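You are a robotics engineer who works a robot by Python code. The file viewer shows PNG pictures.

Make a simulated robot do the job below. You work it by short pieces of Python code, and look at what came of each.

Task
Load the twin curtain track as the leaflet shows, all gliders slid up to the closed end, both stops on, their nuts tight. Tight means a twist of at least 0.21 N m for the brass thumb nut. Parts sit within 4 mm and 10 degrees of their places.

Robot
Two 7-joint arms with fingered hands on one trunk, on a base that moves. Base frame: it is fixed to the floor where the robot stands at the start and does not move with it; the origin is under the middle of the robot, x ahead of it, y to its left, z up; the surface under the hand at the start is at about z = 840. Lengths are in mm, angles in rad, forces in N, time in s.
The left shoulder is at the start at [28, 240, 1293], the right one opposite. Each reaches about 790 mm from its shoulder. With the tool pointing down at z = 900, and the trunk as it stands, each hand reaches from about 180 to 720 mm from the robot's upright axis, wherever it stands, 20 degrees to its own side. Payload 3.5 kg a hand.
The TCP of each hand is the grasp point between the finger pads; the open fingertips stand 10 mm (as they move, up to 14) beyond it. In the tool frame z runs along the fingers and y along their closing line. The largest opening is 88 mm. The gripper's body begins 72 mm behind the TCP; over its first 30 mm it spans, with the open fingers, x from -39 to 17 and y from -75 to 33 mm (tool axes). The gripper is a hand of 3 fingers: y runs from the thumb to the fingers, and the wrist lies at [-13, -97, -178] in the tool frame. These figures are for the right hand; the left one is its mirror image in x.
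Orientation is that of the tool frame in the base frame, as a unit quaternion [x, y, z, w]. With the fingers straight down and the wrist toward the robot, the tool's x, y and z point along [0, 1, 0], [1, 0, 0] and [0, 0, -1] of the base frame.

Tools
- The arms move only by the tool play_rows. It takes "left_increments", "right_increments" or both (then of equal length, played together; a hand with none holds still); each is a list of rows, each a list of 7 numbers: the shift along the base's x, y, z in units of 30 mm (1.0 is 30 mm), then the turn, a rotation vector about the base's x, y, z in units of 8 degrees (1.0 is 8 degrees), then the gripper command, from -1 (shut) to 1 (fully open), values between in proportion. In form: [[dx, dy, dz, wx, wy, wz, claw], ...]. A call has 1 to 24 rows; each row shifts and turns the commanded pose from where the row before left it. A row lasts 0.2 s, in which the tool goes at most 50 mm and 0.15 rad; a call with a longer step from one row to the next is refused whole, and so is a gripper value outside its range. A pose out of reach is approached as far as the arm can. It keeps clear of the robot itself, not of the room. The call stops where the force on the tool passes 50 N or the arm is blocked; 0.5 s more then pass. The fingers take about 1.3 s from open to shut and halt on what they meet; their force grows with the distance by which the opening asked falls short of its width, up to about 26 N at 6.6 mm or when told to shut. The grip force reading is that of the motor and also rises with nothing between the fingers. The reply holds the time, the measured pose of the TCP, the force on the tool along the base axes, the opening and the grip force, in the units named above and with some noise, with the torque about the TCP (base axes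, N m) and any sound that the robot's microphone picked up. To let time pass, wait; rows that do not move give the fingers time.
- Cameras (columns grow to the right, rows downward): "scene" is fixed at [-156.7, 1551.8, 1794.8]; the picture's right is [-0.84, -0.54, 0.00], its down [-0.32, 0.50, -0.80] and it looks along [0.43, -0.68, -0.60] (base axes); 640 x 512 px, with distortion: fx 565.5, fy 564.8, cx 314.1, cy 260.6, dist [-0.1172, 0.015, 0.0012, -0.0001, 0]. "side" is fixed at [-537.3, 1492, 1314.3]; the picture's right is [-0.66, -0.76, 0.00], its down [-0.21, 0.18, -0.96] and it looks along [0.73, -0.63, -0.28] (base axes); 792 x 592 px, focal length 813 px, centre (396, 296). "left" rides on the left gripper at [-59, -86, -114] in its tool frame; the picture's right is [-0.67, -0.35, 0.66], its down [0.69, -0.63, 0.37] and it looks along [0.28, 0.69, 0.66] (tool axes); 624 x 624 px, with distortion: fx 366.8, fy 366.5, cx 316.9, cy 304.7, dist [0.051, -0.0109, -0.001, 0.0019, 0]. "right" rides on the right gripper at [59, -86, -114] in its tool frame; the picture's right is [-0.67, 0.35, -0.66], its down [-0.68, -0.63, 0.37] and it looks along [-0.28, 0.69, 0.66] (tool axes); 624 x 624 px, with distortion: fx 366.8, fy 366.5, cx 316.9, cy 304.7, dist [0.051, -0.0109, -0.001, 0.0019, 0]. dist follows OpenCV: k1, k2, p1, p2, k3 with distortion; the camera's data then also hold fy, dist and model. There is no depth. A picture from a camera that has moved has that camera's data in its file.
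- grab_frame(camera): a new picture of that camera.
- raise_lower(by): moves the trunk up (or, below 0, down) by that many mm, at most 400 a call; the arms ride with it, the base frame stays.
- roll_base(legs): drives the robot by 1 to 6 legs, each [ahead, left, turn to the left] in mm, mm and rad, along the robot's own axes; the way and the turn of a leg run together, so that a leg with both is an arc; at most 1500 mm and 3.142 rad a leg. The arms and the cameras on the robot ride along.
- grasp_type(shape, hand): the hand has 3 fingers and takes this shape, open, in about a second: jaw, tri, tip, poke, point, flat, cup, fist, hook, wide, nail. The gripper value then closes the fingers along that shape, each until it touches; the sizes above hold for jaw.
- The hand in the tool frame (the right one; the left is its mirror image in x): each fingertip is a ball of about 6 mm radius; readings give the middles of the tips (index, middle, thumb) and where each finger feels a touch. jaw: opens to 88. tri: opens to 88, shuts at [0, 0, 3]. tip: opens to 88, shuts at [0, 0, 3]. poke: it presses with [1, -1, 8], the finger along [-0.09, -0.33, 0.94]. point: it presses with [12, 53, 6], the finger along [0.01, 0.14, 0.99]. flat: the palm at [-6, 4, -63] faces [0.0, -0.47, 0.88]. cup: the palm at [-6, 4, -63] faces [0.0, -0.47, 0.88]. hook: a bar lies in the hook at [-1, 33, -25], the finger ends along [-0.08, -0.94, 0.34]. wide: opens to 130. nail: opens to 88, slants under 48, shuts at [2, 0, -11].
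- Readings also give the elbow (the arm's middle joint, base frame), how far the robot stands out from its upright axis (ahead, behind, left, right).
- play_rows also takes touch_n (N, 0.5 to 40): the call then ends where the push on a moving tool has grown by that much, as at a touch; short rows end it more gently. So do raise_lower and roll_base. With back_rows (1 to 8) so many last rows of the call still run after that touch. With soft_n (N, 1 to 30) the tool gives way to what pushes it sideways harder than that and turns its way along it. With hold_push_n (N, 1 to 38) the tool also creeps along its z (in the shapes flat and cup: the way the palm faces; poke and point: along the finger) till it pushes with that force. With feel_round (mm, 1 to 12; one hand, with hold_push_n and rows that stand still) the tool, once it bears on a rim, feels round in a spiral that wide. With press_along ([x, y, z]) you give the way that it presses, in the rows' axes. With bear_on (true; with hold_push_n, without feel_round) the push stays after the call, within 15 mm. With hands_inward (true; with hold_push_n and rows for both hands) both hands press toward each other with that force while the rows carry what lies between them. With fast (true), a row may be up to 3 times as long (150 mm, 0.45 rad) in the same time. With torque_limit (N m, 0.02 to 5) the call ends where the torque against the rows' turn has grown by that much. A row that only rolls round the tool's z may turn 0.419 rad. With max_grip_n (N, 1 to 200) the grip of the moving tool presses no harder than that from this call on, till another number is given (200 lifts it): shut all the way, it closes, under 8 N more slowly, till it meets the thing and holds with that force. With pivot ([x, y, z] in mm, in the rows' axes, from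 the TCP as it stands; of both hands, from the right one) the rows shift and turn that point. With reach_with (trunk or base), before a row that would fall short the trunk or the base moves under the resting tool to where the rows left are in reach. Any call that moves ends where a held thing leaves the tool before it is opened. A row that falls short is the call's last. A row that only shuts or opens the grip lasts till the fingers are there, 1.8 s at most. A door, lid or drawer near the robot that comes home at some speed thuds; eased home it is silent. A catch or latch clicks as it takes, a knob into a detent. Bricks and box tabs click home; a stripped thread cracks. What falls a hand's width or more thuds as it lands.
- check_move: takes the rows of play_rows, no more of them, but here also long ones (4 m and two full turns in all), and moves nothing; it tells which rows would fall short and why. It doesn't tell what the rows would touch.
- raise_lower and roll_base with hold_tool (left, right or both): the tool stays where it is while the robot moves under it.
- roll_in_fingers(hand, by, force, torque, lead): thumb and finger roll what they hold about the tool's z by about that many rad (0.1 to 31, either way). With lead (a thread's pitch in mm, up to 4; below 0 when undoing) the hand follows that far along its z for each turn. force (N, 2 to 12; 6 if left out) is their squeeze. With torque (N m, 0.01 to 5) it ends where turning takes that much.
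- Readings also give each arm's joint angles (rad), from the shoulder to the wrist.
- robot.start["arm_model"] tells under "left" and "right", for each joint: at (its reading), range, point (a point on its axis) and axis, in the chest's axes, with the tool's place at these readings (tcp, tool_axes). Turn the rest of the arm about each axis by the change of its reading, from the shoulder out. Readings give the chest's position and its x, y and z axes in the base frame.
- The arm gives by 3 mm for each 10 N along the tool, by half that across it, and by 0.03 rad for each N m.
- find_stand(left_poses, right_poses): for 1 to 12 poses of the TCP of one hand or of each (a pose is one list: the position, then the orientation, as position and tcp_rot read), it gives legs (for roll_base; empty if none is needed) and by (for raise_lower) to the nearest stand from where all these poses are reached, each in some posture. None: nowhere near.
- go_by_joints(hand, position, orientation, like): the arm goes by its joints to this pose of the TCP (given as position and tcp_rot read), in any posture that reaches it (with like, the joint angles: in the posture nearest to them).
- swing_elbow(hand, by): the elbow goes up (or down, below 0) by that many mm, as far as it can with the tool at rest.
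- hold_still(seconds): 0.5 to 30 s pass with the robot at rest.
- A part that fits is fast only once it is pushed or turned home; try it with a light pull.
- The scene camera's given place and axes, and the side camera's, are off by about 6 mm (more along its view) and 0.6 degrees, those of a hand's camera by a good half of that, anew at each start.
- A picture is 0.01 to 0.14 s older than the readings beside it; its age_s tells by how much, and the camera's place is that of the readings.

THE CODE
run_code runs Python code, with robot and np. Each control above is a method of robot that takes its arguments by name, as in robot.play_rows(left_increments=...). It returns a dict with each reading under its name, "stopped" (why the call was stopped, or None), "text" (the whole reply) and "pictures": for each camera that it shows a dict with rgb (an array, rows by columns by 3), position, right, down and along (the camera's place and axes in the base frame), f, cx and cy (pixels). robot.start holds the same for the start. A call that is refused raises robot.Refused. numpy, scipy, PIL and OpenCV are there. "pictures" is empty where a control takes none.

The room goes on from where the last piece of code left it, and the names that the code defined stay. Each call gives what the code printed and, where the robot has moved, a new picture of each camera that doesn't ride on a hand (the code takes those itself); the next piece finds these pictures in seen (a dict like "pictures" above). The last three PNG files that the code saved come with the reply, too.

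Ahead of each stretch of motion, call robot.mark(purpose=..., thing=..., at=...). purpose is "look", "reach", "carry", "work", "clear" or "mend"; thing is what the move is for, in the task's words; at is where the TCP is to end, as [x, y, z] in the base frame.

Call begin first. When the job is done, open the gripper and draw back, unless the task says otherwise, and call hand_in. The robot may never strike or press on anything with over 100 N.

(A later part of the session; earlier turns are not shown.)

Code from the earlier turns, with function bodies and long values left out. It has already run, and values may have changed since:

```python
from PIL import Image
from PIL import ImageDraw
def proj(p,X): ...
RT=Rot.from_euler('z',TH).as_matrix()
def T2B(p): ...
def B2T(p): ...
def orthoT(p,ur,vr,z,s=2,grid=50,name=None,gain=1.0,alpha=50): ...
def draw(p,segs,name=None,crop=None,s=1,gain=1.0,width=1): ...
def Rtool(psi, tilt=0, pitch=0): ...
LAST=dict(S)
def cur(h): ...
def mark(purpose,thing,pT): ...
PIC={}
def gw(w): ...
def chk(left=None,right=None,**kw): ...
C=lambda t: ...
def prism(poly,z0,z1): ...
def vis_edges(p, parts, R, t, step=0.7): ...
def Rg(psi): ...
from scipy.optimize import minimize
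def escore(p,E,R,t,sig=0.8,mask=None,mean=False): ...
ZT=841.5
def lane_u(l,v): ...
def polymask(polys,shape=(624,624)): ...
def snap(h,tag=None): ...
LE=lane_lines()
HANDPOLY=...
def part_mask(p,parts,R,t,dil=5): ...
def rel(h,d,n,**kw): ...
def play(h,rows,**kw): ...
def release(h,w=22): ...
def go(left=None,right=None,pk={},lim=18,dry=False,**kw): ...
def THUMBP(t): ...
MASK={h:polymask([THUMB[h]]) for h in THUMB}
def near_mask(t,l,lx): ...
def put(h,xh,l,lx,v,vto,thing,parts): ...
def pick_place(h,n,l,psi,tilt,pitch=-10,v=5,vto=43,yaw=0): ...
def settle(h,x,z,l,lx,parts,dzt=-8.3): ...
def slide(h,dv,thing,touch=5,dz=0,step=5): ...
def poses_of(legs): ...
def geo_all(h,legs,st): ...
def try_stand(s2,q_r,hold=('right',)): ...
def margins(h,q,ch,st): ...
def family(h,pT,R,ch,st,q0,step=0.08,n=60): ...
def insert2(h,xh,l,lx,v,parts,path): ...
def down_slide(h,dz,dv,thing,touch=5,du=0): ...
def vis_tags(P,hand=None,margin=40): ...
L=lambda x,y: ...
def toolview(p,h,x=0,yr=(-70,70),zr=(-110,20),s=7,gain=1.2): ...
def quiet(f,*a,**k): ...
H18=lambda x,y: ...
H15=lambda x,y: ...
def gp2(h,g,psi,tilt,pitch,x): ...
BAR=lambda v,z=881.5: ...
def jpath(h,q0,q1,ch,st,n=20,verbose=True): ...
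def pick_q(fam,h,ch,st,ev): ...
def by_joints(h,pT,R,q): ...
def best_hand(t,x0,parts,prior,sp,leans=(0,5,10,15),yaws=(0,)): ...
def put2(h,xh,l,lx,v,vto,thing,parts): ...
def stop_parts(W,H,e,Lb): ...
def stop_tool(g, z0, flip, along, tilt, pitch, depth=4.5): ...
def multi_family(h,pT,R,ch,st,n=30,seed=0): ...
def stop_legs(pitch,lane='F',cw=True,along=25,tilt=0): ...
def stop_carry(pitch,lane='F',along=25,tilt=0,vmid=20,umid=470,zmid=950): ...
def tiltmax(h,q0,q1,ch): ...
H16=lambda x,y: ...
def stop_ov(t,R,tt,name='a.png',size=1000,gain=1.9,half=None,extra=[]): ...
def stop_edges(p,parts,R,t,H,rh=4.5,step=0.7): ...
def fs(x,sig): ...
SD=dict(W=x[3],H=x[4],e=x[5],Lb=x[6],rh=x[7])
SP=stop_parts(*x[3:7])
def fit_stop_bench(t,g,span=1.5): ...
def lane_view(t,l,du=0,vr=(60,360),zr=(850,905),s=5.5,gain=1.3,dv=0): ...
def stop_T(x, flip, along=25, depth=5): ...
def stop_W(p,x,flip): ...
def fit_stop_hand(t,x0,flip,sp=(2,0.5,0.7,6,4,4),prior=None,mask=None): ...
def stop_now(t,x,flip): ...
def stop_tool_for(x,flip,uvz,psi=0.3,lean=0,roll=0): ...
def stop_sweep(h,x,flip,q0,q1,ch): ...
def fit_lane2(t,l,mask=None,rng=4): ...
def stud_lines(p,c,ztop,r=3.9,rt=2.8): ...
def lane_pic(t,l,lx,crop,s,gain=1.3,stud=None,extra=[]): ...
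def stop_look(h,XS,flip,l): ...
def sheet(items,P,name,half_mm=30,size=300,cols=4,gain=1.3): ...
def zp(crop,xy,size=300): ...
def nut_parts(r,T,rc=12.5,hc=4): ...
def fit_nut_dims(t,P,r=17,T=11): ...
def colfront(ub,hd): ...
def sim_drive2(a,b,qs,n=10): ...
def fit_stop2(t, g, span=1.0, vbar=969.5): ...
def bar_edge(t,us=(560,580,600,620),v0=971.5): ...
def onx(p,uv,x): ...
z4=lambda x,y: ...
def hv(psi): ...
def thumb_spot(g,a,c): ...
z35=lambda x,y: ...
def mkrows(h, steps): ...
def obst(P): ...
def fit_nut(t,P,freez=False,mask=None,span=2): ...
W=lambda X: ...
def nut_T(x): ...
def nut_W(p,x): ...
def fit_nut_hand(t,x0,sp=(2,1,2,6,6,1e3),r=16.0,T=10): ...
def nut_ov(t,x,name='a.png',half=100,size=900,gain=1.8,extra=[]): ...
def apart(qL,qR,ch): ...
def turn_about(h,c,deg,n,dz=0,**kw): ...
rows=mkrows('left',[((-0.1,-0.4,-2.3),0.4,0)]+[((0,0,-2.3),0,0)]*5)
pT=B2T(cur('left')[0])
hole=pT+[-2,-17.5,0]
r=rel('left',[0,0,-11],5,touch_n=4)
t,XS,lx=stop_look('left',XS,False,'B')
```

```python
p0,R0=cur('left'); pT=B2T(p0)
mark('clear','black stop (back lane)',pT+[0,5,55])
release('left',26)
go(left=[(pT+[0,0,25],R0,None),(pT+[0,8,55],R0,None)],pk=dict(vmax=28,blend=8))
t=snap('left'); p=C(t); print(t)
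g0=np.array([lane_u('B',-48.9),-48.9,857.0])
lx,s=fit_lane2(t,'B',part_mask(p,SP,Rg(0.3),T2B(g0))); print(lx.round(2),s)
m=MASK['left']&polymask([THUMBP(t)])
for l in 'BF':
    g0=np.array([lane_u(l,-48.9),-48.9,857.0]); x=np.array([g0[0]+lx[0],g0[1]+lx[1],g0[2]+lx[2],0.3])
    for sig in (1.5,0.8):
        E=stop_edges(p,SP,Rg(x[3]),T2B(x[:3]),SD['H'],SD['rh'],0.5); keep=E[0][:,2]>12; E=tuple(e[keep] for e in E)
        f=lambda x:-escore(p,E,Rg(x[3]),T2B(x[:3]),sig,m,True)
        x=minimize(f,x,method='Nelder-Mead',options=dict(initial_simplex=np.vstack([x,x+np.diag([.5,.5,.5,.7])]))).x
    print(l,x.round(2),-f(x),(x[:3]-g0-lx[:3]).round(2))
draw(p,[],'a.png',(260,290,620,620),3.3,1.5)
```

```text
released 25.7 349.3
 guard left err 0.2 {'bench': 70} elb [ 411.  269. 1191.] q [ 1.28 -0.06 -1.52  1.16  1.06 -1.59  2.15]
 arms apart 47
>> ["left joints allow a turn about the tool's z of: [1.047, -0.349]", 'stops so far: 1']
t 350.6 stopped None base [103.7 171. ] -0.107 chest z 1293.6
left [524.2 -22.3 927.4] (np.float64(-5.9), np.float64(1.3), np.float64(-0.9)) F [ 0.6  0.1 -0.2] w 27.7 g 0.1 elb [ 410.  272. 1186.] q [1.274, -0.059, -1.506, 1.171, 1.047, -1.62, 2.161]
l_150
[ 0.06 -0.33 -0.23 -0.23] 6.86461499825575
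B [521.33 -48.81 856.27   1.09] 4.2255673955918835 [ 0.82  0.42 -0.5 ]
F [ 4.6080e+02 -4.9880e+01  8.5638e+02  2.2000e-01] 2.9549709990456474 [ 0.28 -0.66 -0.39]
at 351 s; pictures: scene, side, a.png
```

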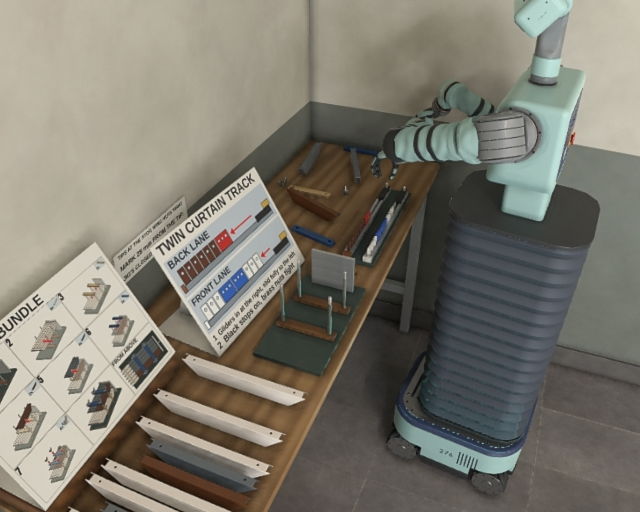

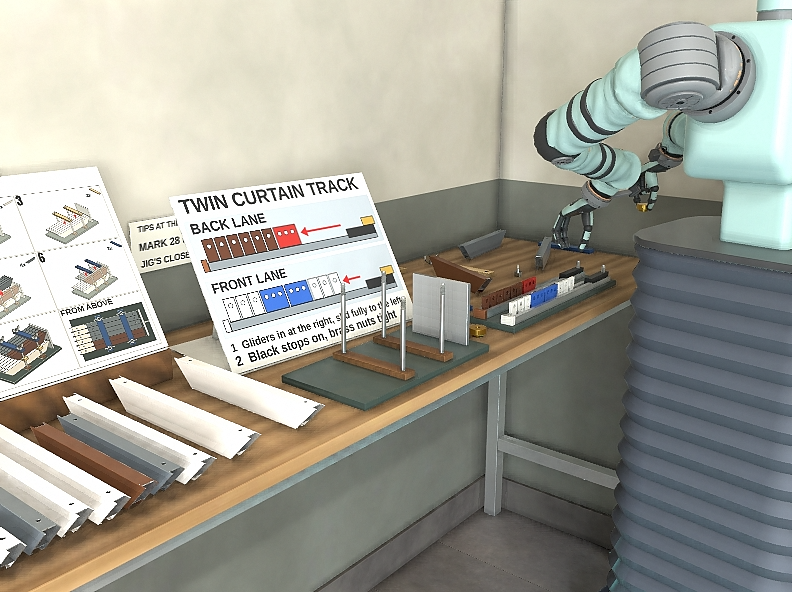

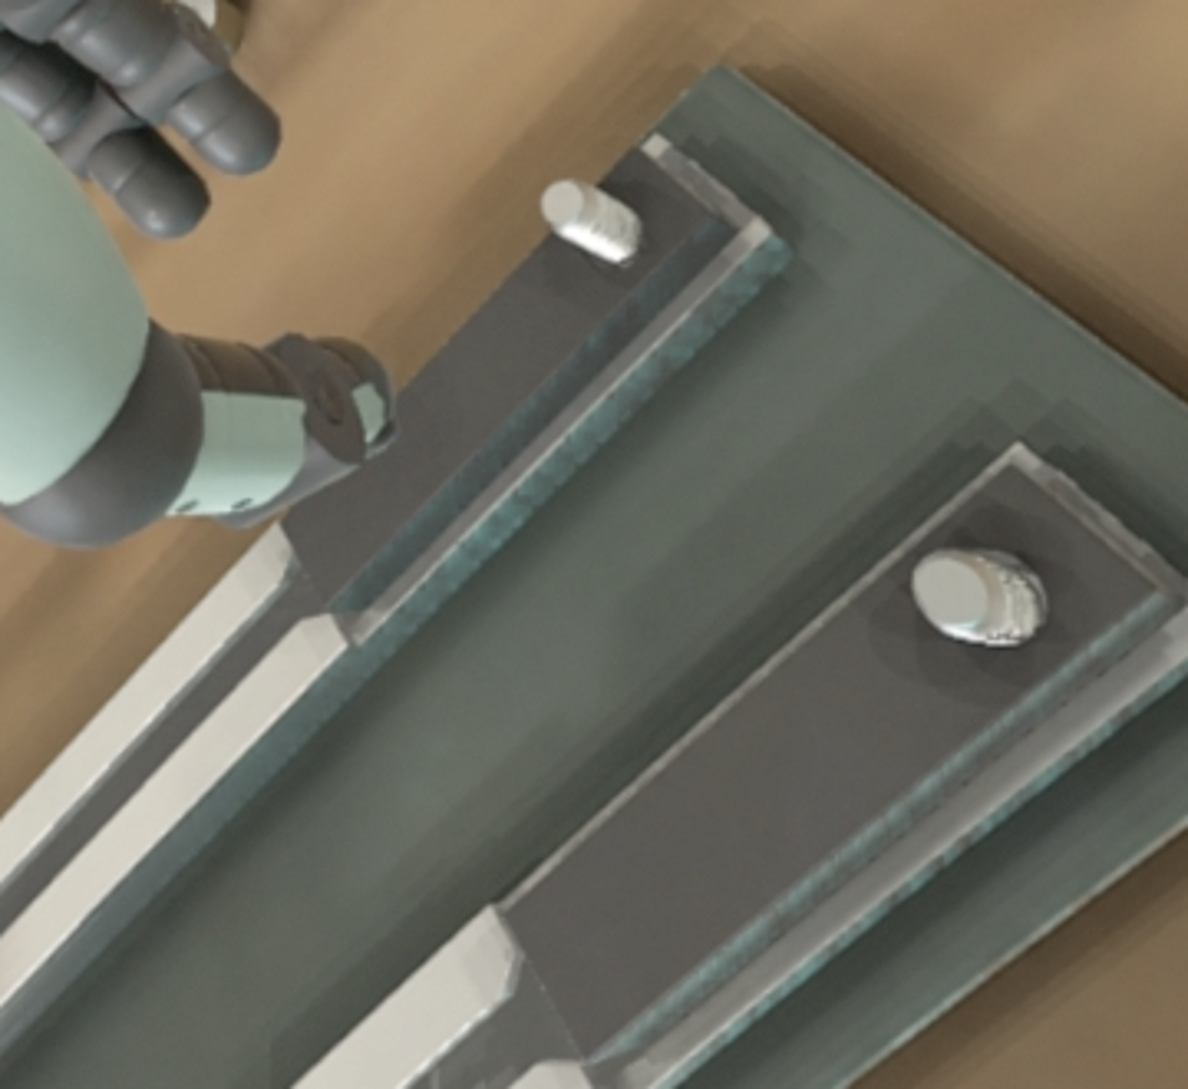

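```python
def stud_view(t,l,lx=(0,0,0),size=440,half=34):
    p=C(t); c=np.array([lane_u(l,-48.9)+lx[0],-48.9+lx[1],0]); uv=proj(p,T2B(c+[0,0,880])); crop=(int(uv[0]-half),int(uv[1]-half),int(uv[0]+half),int(uv[1]+half))
    im=draw(p,[],None,crop,size/(2*half),0.55).resize((size,size)); ImageDraw.Draw(im).text((2,2),t+l,fill='yellow'); return im
cand=[('r_126','B'),('r_126','F'),('l_150','F'),('l_150','B'),('l_149','B'),('l_144','B'),('l_145','F'),('l_144','F'),('r_125','F')]
S_=Image.new('RGB',(1320,1320))
for i,(t,l) in enumerate(cand): S_.paste(stud_view(t,l),((i%3)*440,(i//3)*440))
S_.save('a.png')
print(sorted([x for x in vis_tags([520.5,-48.9,880])+vis_tags([460.5,-48.9,880]) if x[3]],key=lambda x:x[1])[:25])
```

```text
[('r_54', 99, array([ 95., 570.]), True), ('r_55', 100, array([ 95., 570.]), True), ('l_149', 112, array([471., 479.]), True), ('r_125', 113, array([183., 477.]), True), ('r_124', 116, array([168., 474.]), True), ('l_147', 118, array([494., 476.]), True), ('l_148', 118, array([477., 477.]), True), ('l_146', 122, array([491., 468.]), True), ('r_123', 124, array([157., 485.]), True), ('l_145', 124, array([484., 479.]), True), ('l_149', 139, array([356., 335.]), True), ('l_115', 139, array([440., 272.]), True), ('r_125', 141, array([278., 326.]), True), ('r_124', 144, array([267., 328.]), True), ('l_147', 145, array([370., 342.]), True), ('l_148', 145, array([364., 338.]), True), ('l_146', 149, array([371., 340.]), True), ('l_80', 149, array([400., 324.]), True), ('l_81', 149, array([540., 186.]), True), ('r_122', 150, array([113., 496.]), True), ('l_113', 150, array([456., 282.]), True), ('r_123', 150, array([255., 340.]), True), ('l_145', 151, array([374., 342.]), True), ('l_144', 153, array([520., 487.]), True), ('l_15', 154, array([454., 294.]),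 True)]
at 351 s; pictures: a.png
```

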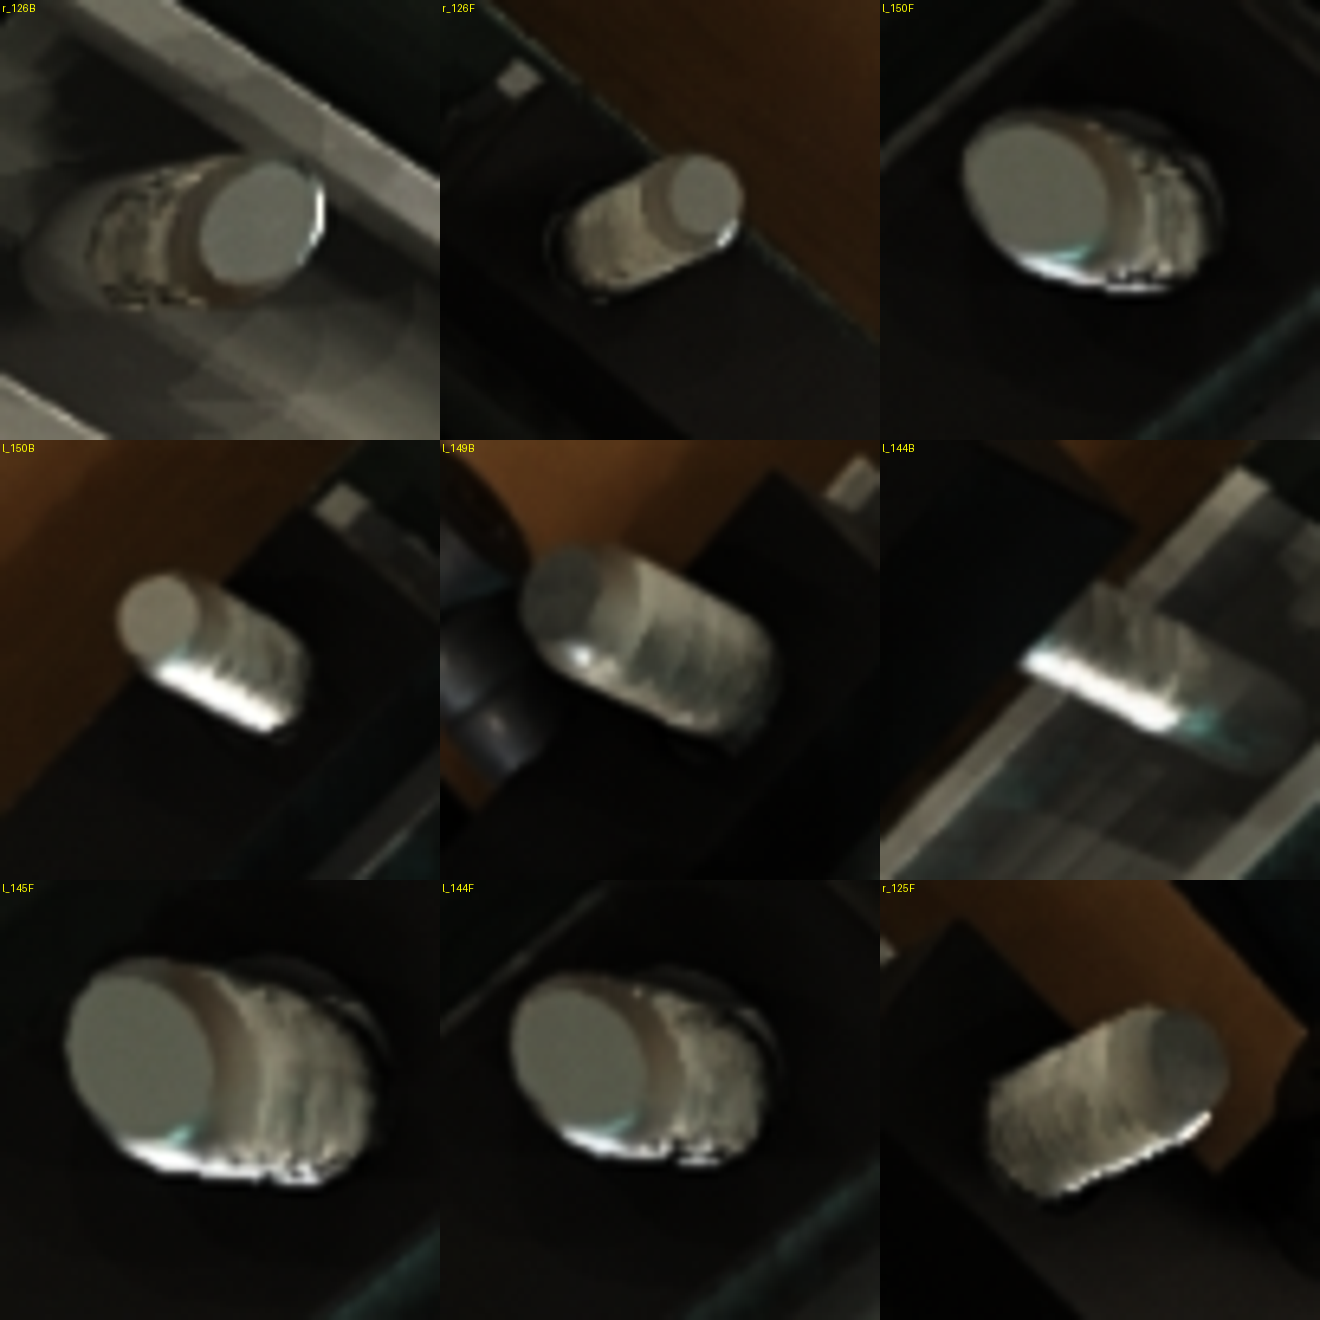

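```python
XN=np.array([-0.1,-2.0,-1.2,0,1,12])
SB=np.array([lane_u('B',-48.9),-48.9,890.8]); SF=np.array([lane_u('F',-48.9),-48.9,890.8])
Rr=Rtool(0); PR=SB-RT.T@Rr@np.array([XN[0],XN[1],0])+[0,0,31]; print(PR.round(1))
Rl1=Rtool(-5.5); PL=np.array([486,396,925.])
pL=B2T(cur('left')[0])
wl=[(pL+[-3,90,35],None,None),(np.array([495,330,965.]),Rl1,None),(PL,Rl1,None)]
wr=[(np.array([500,-110,965.]),Rtool(-8),None),(PR,Rr,None)]
go(left=wl,right=wr,dry=True); chk(left=wl,right=wr)
p0=PIC['l_142']; x,s=fit_nut('l_142',[486,401,856.5]); print(x.round(1),s)
orthoT(C('l_142'),(400,620),(300,520),ZT,4,20,'a.png',1.2)
```

```text
[522.5 -48.8 921.8]
 guard left err 0.2 {'jig': 39} elb [ 334.  649. 1264.] q [ 0.93  1.31 -1.65  2.26  0.52 -1.19  2.07]
 guard right err 0.1 {'wall': 55} elb [ 183. -201. 1033.] q [ 0.26  0.47 -0.47  1.95  0.69 -1.6   1.04]
 arms apart 47
 rows 14
check 14 every row is in reach
left fingertips at the last pose, as now bent (base frame): [[430.0, 470.0, 922.0], [429.0, 484.0, 922.0], [390.0, 472.0, 923.0]]
right fingertips at the last pose, as now bent (base frame): [[540.0, 48.0, 918.0], [523.0, 37.0, 971.0], [504.0, 41.0, 920.0]]
[487.2 400.8  11.1 856.5] 6.240448225019549
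at 351 s; pictures: scene, side, a.png
```

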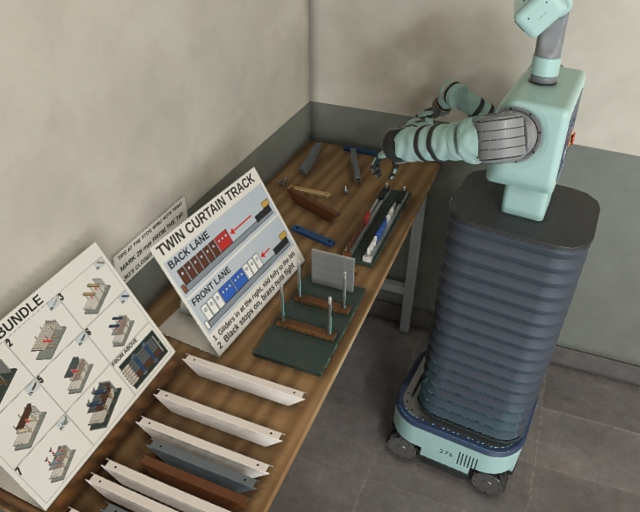

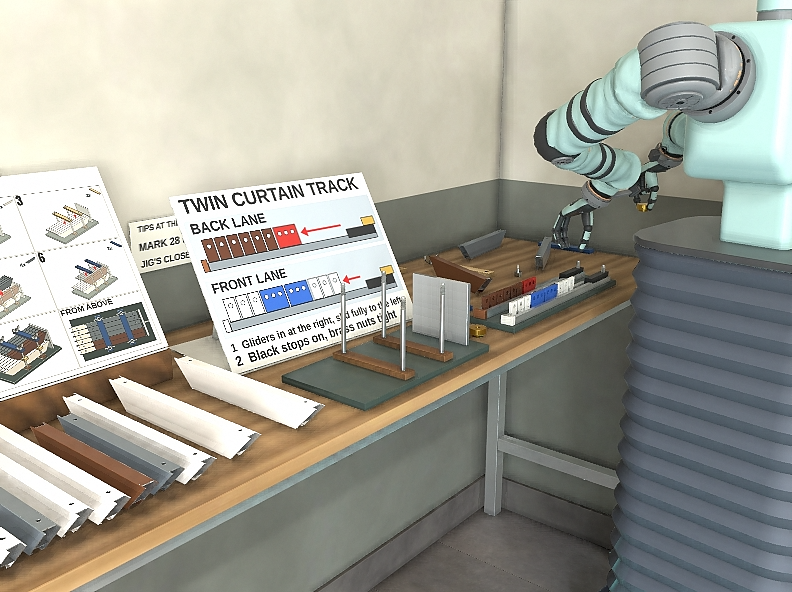

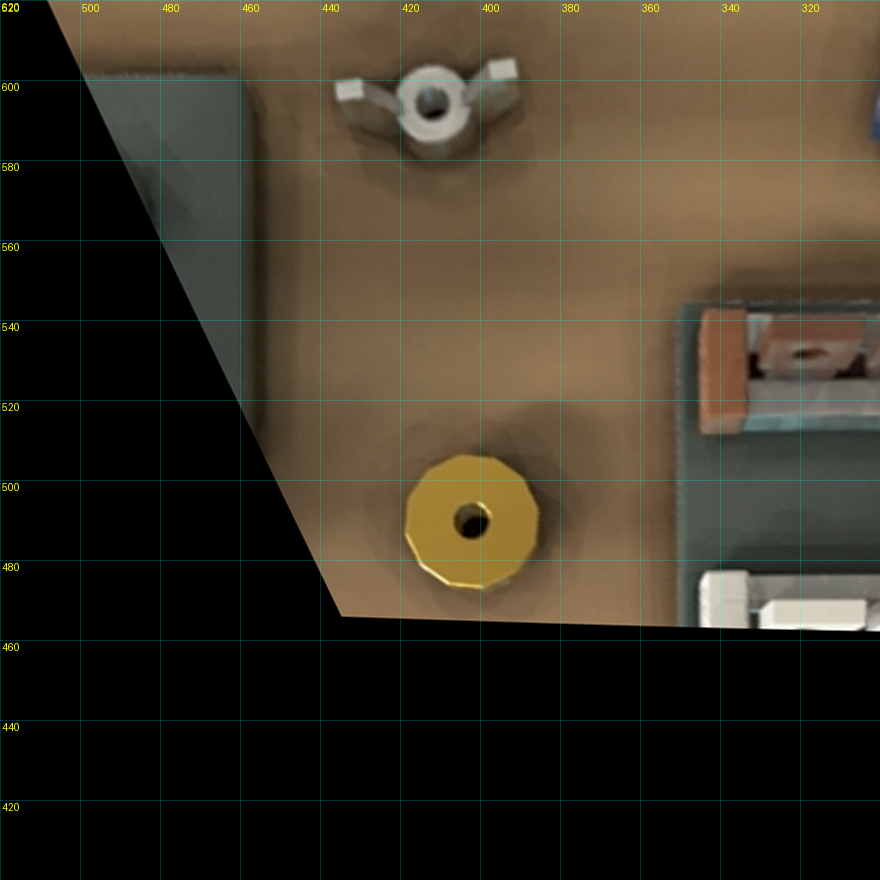

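```python
Rl1=Rtool(-4); wl=[(pL+[-3,90,35],None,None),(np.array([495,330,965.]),Rl1,None),(np.array([487,398,920.]),Rl1,None)]
mark('carry','brass thumb nut (back lane)',PR-[0,0,24])
go(left=wl,right=wr)
t=snap('right'); p=C(t)
XN2,s=fit_nut_hand(t,XN,sp=(1,0.4,1.5,4,4,1e3),r=16.15); print(t,XN2.round(2),round(s,2),LAST['right_fingertips'],LAST['right_touch'])
nut_ov(t,XN2,half=150,size=1200,gain=1.4)
```

```text
guard left err 0.2 {'jig': 35} elb [ 335.  648. 1260.] q [ 0.92  1.3  -1.65  2.24  0.52 -1.2   2.1 ]
 guard right err 0.1 {'wall': 55} elb [ 183. -201. 1033.] q [ 0.26  0.47 -0.47  1.95  0.69 -1.6   1.04]
 arms apart 47
>> ["left joints allow a turn about the tool's z of: [5.411, -0.873]", "right joints allow a turn about the tool's z of: [1.047, -4.887]", 'stops so far: 1']
t 353.8 stopped None base [103.7 171. ] -0.107 chest z 1293.1
left [487.  400.6 920.2] (np.float64(-4.3), np.float64(-0.4), np.float64(0.1)) F [-0.7 -0.2 -0.1] w 27.7 g 0.1 elb [ 336.  650. 1265.] q [0.944, 1.318, -1.676, 2.264, 0.508, -1.196, 2.112]
right [523.5 -46.8 922.5] (np.float64(-0.3), np.float64(0.1), np.float64(0.1)) F [-0.3 -1.5 -1.1] w 23.3 g 9.8 elb [ 182. -198. 1032.] q [0.251, 0.466, -0.457, 1.958, 0.693, -1.618, 1.04]
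r_151 [-0.22 -1.43 -1.34  0.59 -1.02 14.74] 5.34 [[0.9, 16.6, 3.5], [-6.6, -2.0, -48.7], [-0.6, -20.4, 1.7]] [[0.1, 14.1, 4.5], None, [0.1, -15.8, 2.8]]
at 354 s; pictures: scene, side, a.png
```

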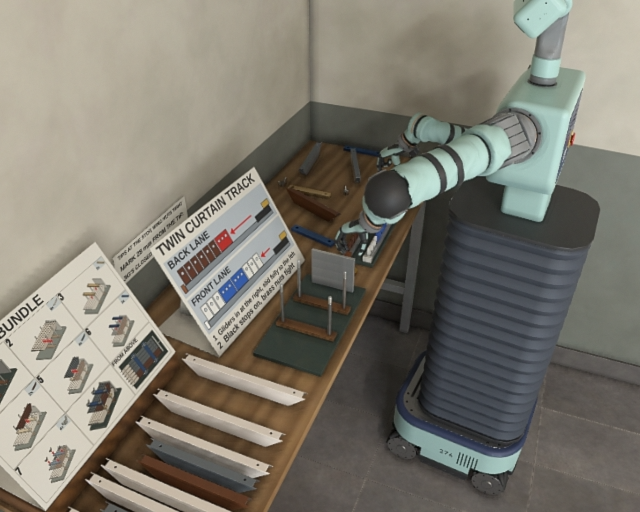

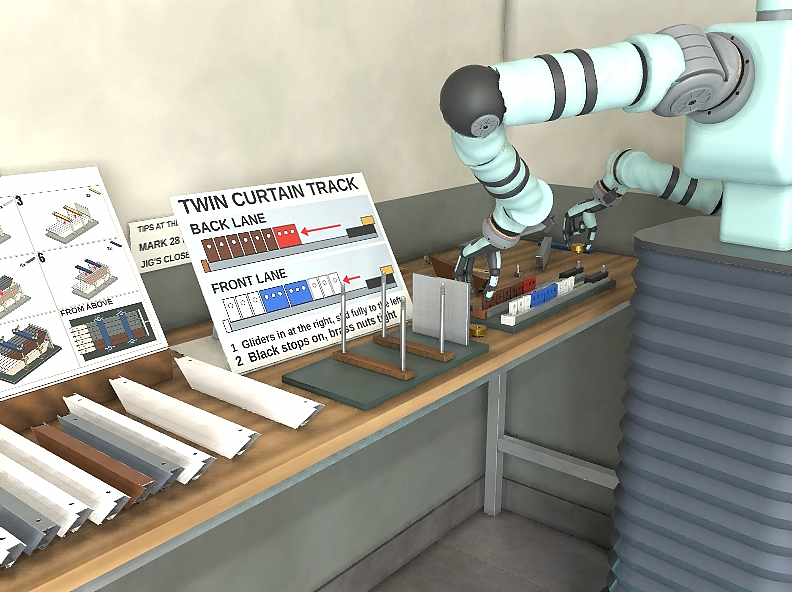

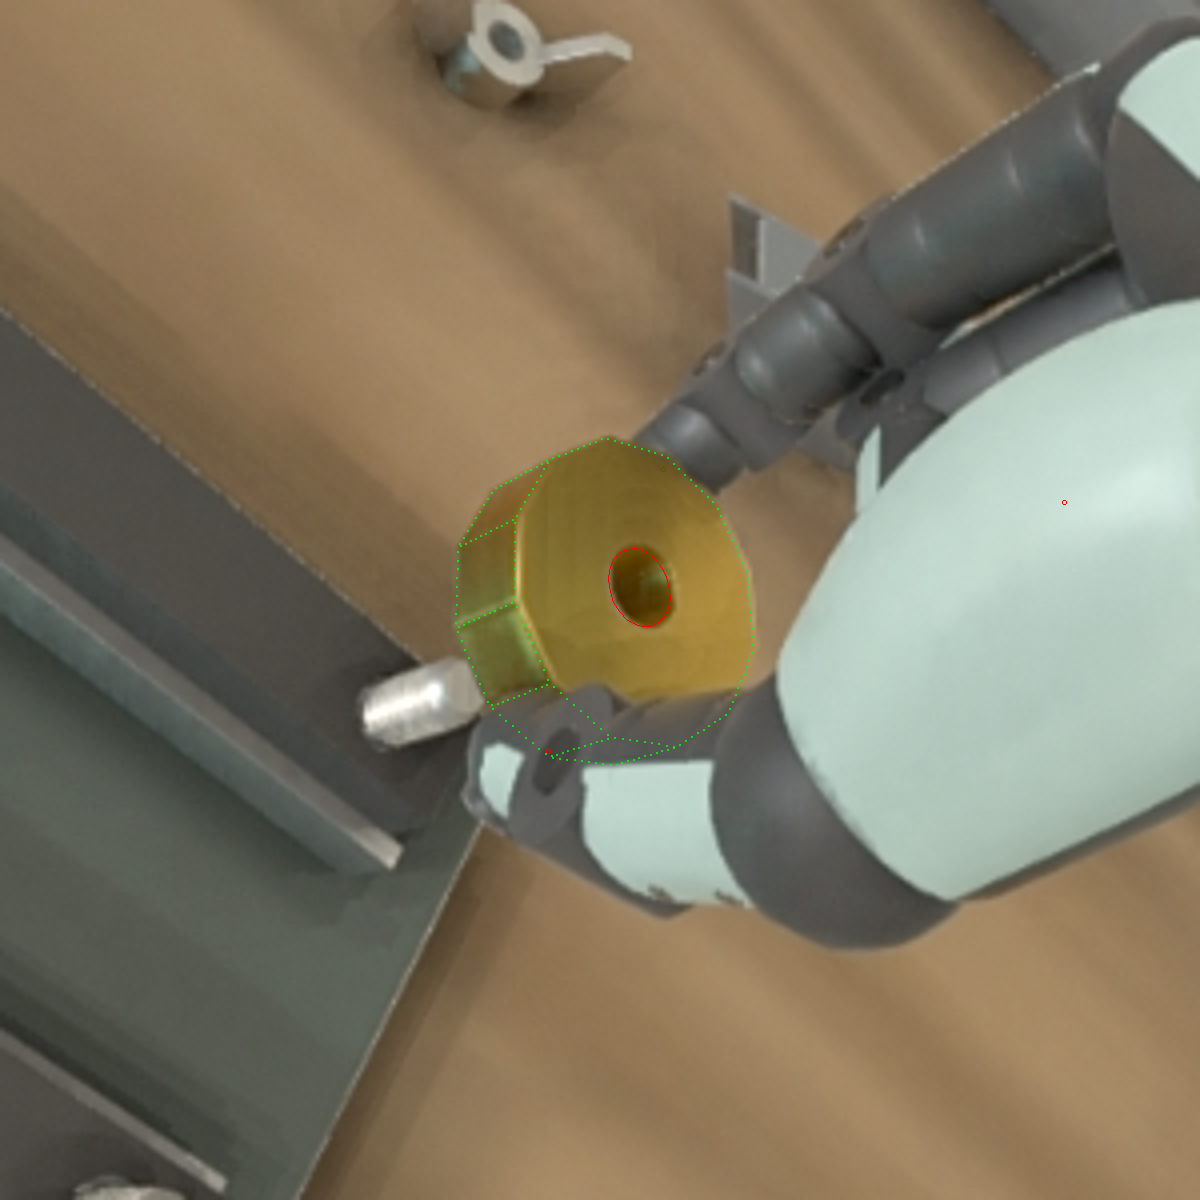

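```python
print(LE[0].min(0),LE[0].max(0))
def fit_track(t,mask=None,x0=(0,0,0,0),ov=None):
    # both lanes with their stops and studs as one body; x = du,dv,dz,dpsi about the back stud
    p=C(t); m=polymask([HANDPOLY[p['hand']]]); m=m if mask is None else m&mask; R0=Rg(0.3); t0=T2B(SB*[1,1,0])
    P_=[];D_=[]; a=np.arange(20)*np.pi/10
    parts=[]
    for du in (0,-60):
        parts.append(prism(np.array([[7.57,71.45],[-7.57,71.45],[-7.57,-11.87],[7.57,-11.87]])+[du,0],866.5,874.1))
        V,F=prism(np.c_[3.9*np.cos(a)+du,3.9*np.sin(a)],874.1,887.0); parts.append((V,F))
        V,F=prism(np.c_[3.9*np.cos(a)+du,3.9*np.sin(a)],887.0,890.8); V[20:,:2]=np.c_[2.8*np.cos(a)+du,2.8*np.sin(a)]; parts.append((V,F))
    pts,dirs,sil=vis_edges(p,parts,R0,t0,0.4); k=(sil|(pts[:,2]>890.7))&(pts[:,2]>868)&~((abs(pts[:,2]-887)<0.01))
    st_=k&(pts[:,2]>874.2)
    P_=[pts[k]]+[pts[st_]]*2; D_=[dirs[k]]+[dirs[st_]]*2
    cam=R0.T@(p['position']-t0)
    for du in (0,-60):
        L=LE[0]+[du,48.9,0]; ok=np.ones(len(L),bool)
        for V,F in parts:
            N=np.array([np.cross(V[f[1]]-V[f[0]],V[f[2]]-V[f[1]]) for f in F]); N/=np.linalg.norm(N,axis=1)[:,None]; d=np.array([N[i]@V[f[0]] for i,f in enumerate(F)])
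            num=(d+0.5)-L@N.T; den=(cam-L)@N.T
            with np.errstate(divide='ignore',invalid='ignore'): tt=num/den
            a0=np.where(den<0,tt,-np.inf).max(1); a1=np.where(den>0,tt,np.inf).min(1); ok&=~((a1>np.maximum(a0,0))&(a0<1))
        P_.append(L[ok]); D_.append(LE[1][ok])
    P_=np.vstack(P_); E=(P_,np.vstack(D_),np.ones(len(P_),bool))
    for it,sig in enumerate((1.6,0.8)):
        f=lambda x:-escore(p,E,Rg(0.3+x[3]),t0+T2B(x[:3]),sig,m,True)+0.003*((x/[4,4,2,0.7])**2).sum()
        if it==0: x=min([np.array(x0)+[a,b,c,0] for a in np.arange(-3,3.1,.75) for b in np.arange(-3,3.1,.75) for c in (-1.5,0,1.5)],key=f)
        x=minimize(f,x,method='Nelder-Mead',options=dict(initial_simplex=np.vstack([x,x+np.diag([.4,.4,.6,.3])]),xatol=0.02,fatol=1e-4)).x
    X=P_@Rg(0.3+x[3]).T+t0+T2B(x[:3])
    if ov: draw(p,[(np.array([q,q+[0,0.1,0]]),'red') for q in X[::2]],ov[0],ov[1],ov[2],1.3)
    return x,-f(x)
nm=part_mask(p,nut_parts(17,11),*nut_W(p,XN2))
x,s=fit_track(t,nm,ov=('a.png',(60,260,330,540),4.4)); print(x.round(2),round(s,2))
R_,c_=nut_W(p,XN2); print('nut top centre',B2T(c_).round(2),'stud',(SB+x[:3]).round(2),'diff',(B2T(c_)-SB-x[:3]).round(2))
for l in 'BF': print(l,fit_lane2(t,l,nm&part_mask(p,SP,Rg(0.3),T2B([lane_u(l,-48.9),-48.9,856.3]))))
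for tt in ('l_150','r_126'): print(tt,fit_track(tt)[0].round(2))
```

```text
[-11.5 -62.5 866.5] [ 11.5        109.64789916 869.2       ]
[-0.49  0.3  -2.41  0.07] 4.82
nut top centre [521.09 -45.12 923.44] stud [519.96 -48.6  888.39] diff [ 1.13  3.48 35.05]
B (array([-1.11367403,  0.70890038, -1.44335521,  0.03422039]), np.float64(6.481141384022232))
F (array([-0.60810167,  0.42221244, -1.4240641 , -0.0943254 ]), np.float64(5.323483486534966))
l_150 [ 0.88 -0.13 -0.89  0.01]
r_126 [ 0.61 -0.61 -1.91 -0.1 ]
at 354 s; pictures: a.png
```

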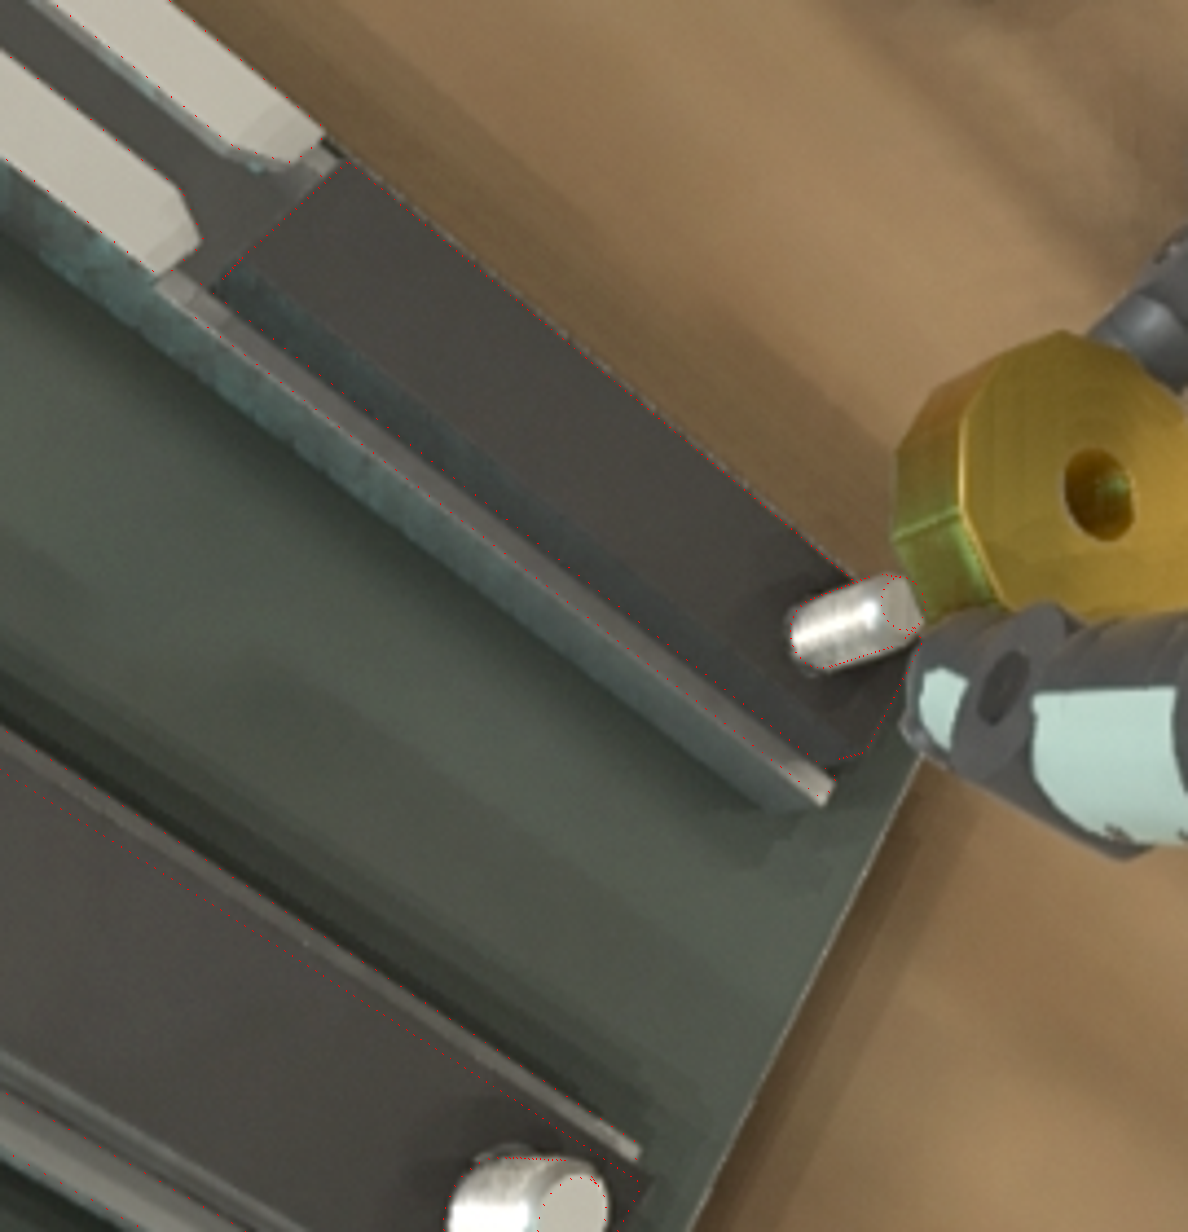

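```python
r=rel('right',[-1.3,-3.35,-13.5],3)
def nut_look(h,XN_,S,crop,half=None):
    t=snap(h); p=C(t)
    X2,s=fit_nut_hand(t,XN_,sp=(1,0.4,1.5,4,4,1e3),r=16.15); nm=part_mask(p,nut_parts(17,11),*nut_W(p,X2))
    x,s2=fit_track(t,nm,ov=('a.png',crop,4.0)); R_,c_=nut_W(p,X2); Sx=SB+x[:3]+RT.T@Rg(x[3])@(S-SB)
    ax=RT.T@R_[:,2]; bot=B2T(c_)-15*ax
    print(t,'nut',X2.round(2),round(s,2),'axis lean deg',np.degrees(ax[:2]).round(1),'| track',x.round(2),round(s2,2),'| top-stud',(B2T(c_)-Sx).round(2),'collar-stud',(bot-Sx).round(2)); print(LAST[h+'_fingertips'],LAST.get(h+'_touch'))
    return t,X2,x
t,XN2,x=nut_look('right',XN2,SB,(60,240,350,530))
```

```text
>> ['stops so far: 1']
t 354.8 stopped None base [103.7 171.1] -0.107 chest z 1293.1
right [521.5 -49.6 909.5] (np.float64(-0.3), np.float64(0.2), np.float64(0.1)) F [ 0.2 -0.2  0.1] w 23.6 g 10.5 elb [ 179. -199. 1031.] q [0.236, 0.473, -0.469, 1.93, 0.661, -1.555, 1.019]
r_152 nut [-0.03 -1.16 -0.91  0.2  -0.81 13.14] 5.44 axis lean deg [0.3 0.7] | track [ 1.13 -1.14 -1.14  0.16] 4.69 | top-stud [-0.   -0.04 20.92] collar-stud [-0.08 -0.22  5.92]
[[0.9, 16.6, 3.5], [-6.6, -2.0, -48.7], [-0.6, -20.4, 1.7]] [[-0.6, 13.6, 3.8], None, [0.8, -16.2, 2.3]]
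at 355 s; pictures: scene, side, a.png
```

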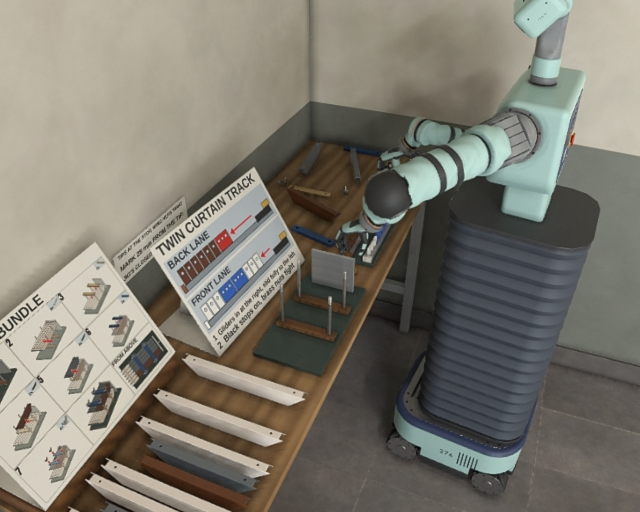

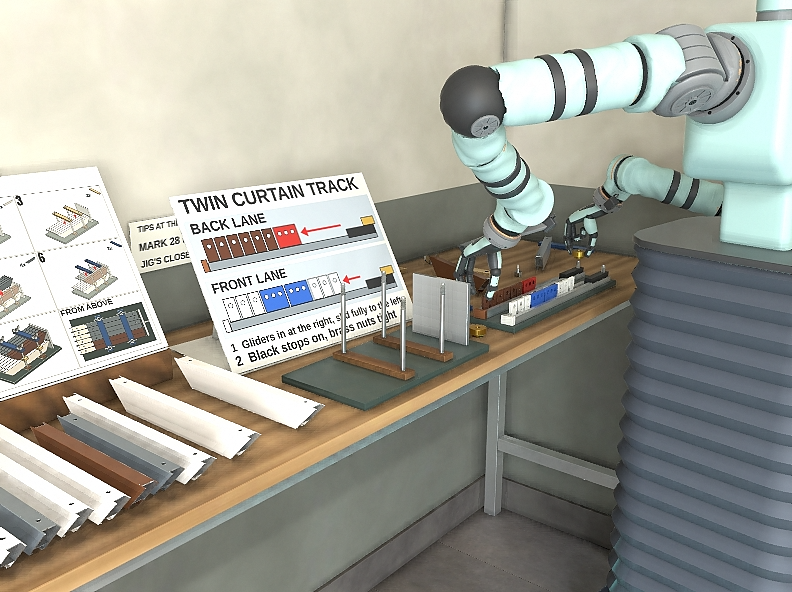

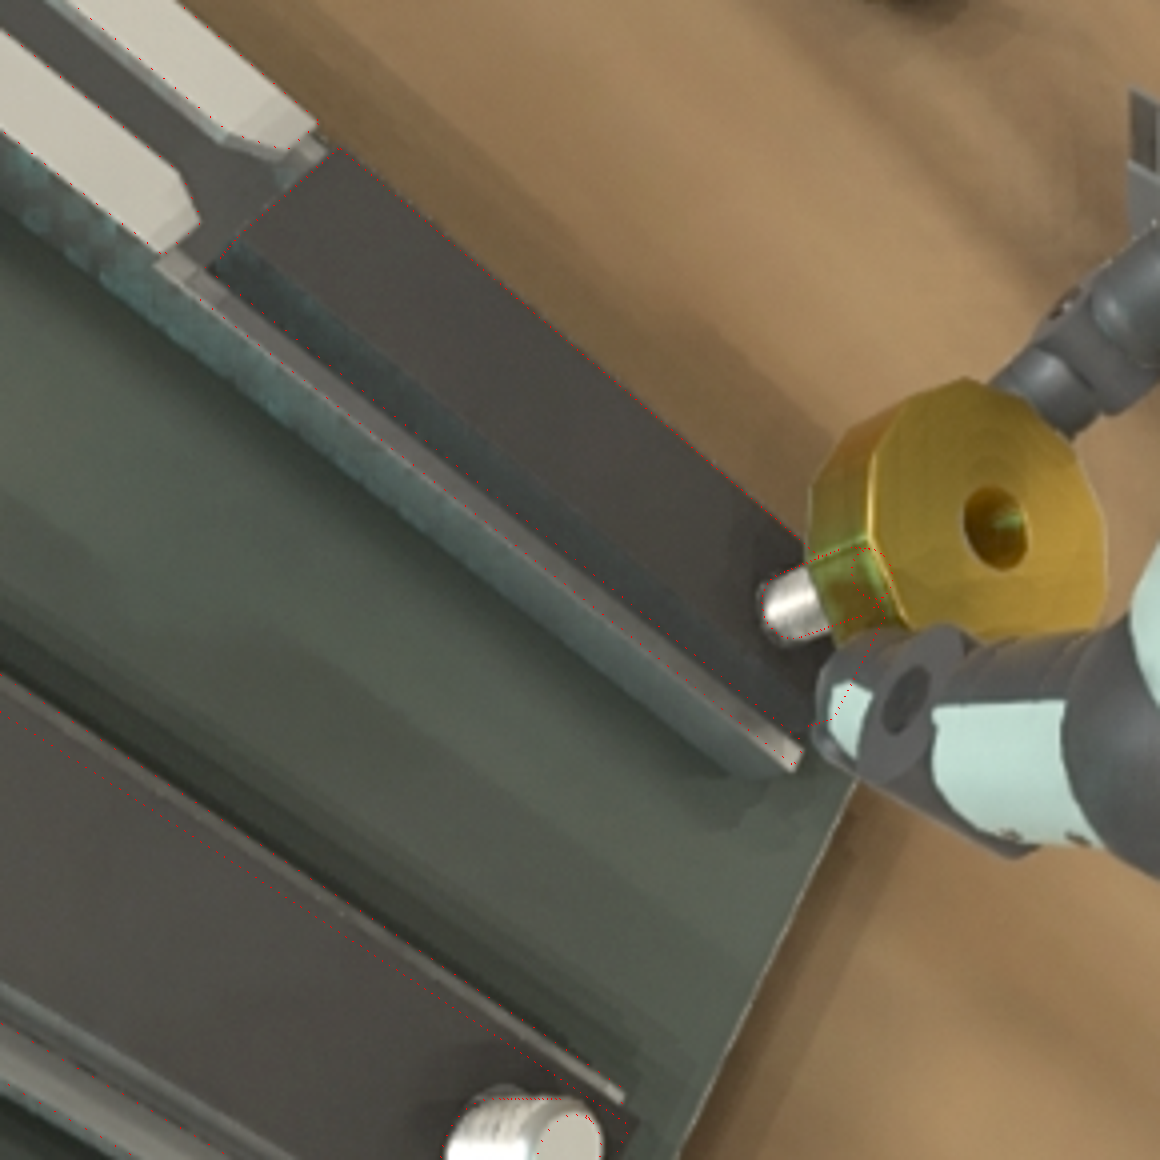

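```python
r=rel('right',[0.1,0.1,-18],9,touch_n=2.5)
t,XN2,x=nut_look('right',XN2,SB,(60,240,350,530))
```

```text
>> ['stops so far: 1', "stopped in row 6 (right hand): the force on the tool changed by as much as was asked; the commanded pose now lies on the row's line, as far along as the tool got"]
t 356.6 stopped stopped in row 6 (right hand): the force on the tool changed by as much as was asked; the commanded pose now lies on the row's line, as far along as the tool got base [103.7 171. ] -0.107 chest z 1293.1
right [523.6 -49.8 901.6] (np.float64(-0.3), np.float64(0.2), np.float64(0.1)) F [ 1.4 -0.3 -0.9] w 23.6 g 9.9 elb [ 176. -199. 1028.] q [0.23, 0.473, -0.478, 1.909, 0.641, -1.52, 1.009]
r_153 nut [ 0.03 -1.07 -0.89  0.14 -2.05 13.07] 5.2 axis lean deg [0.2 1.9] | track [-0.24  0.69 -1.56  0.19] 4.67 | top-stud [ 0.56 -0.62 12.6 ] collar-stud [ 0.51 -1.13 -2.4 ]
[[0.9, 16.6, 3.5], [-6.6, -2.0, -48.7], [-0.6, -20.4, 1.7]] [[0.3, 14.4, 3.6], None, [1.4, -15.8, 1.7]]
at 357 s; pictures: scene, side, a.png
```

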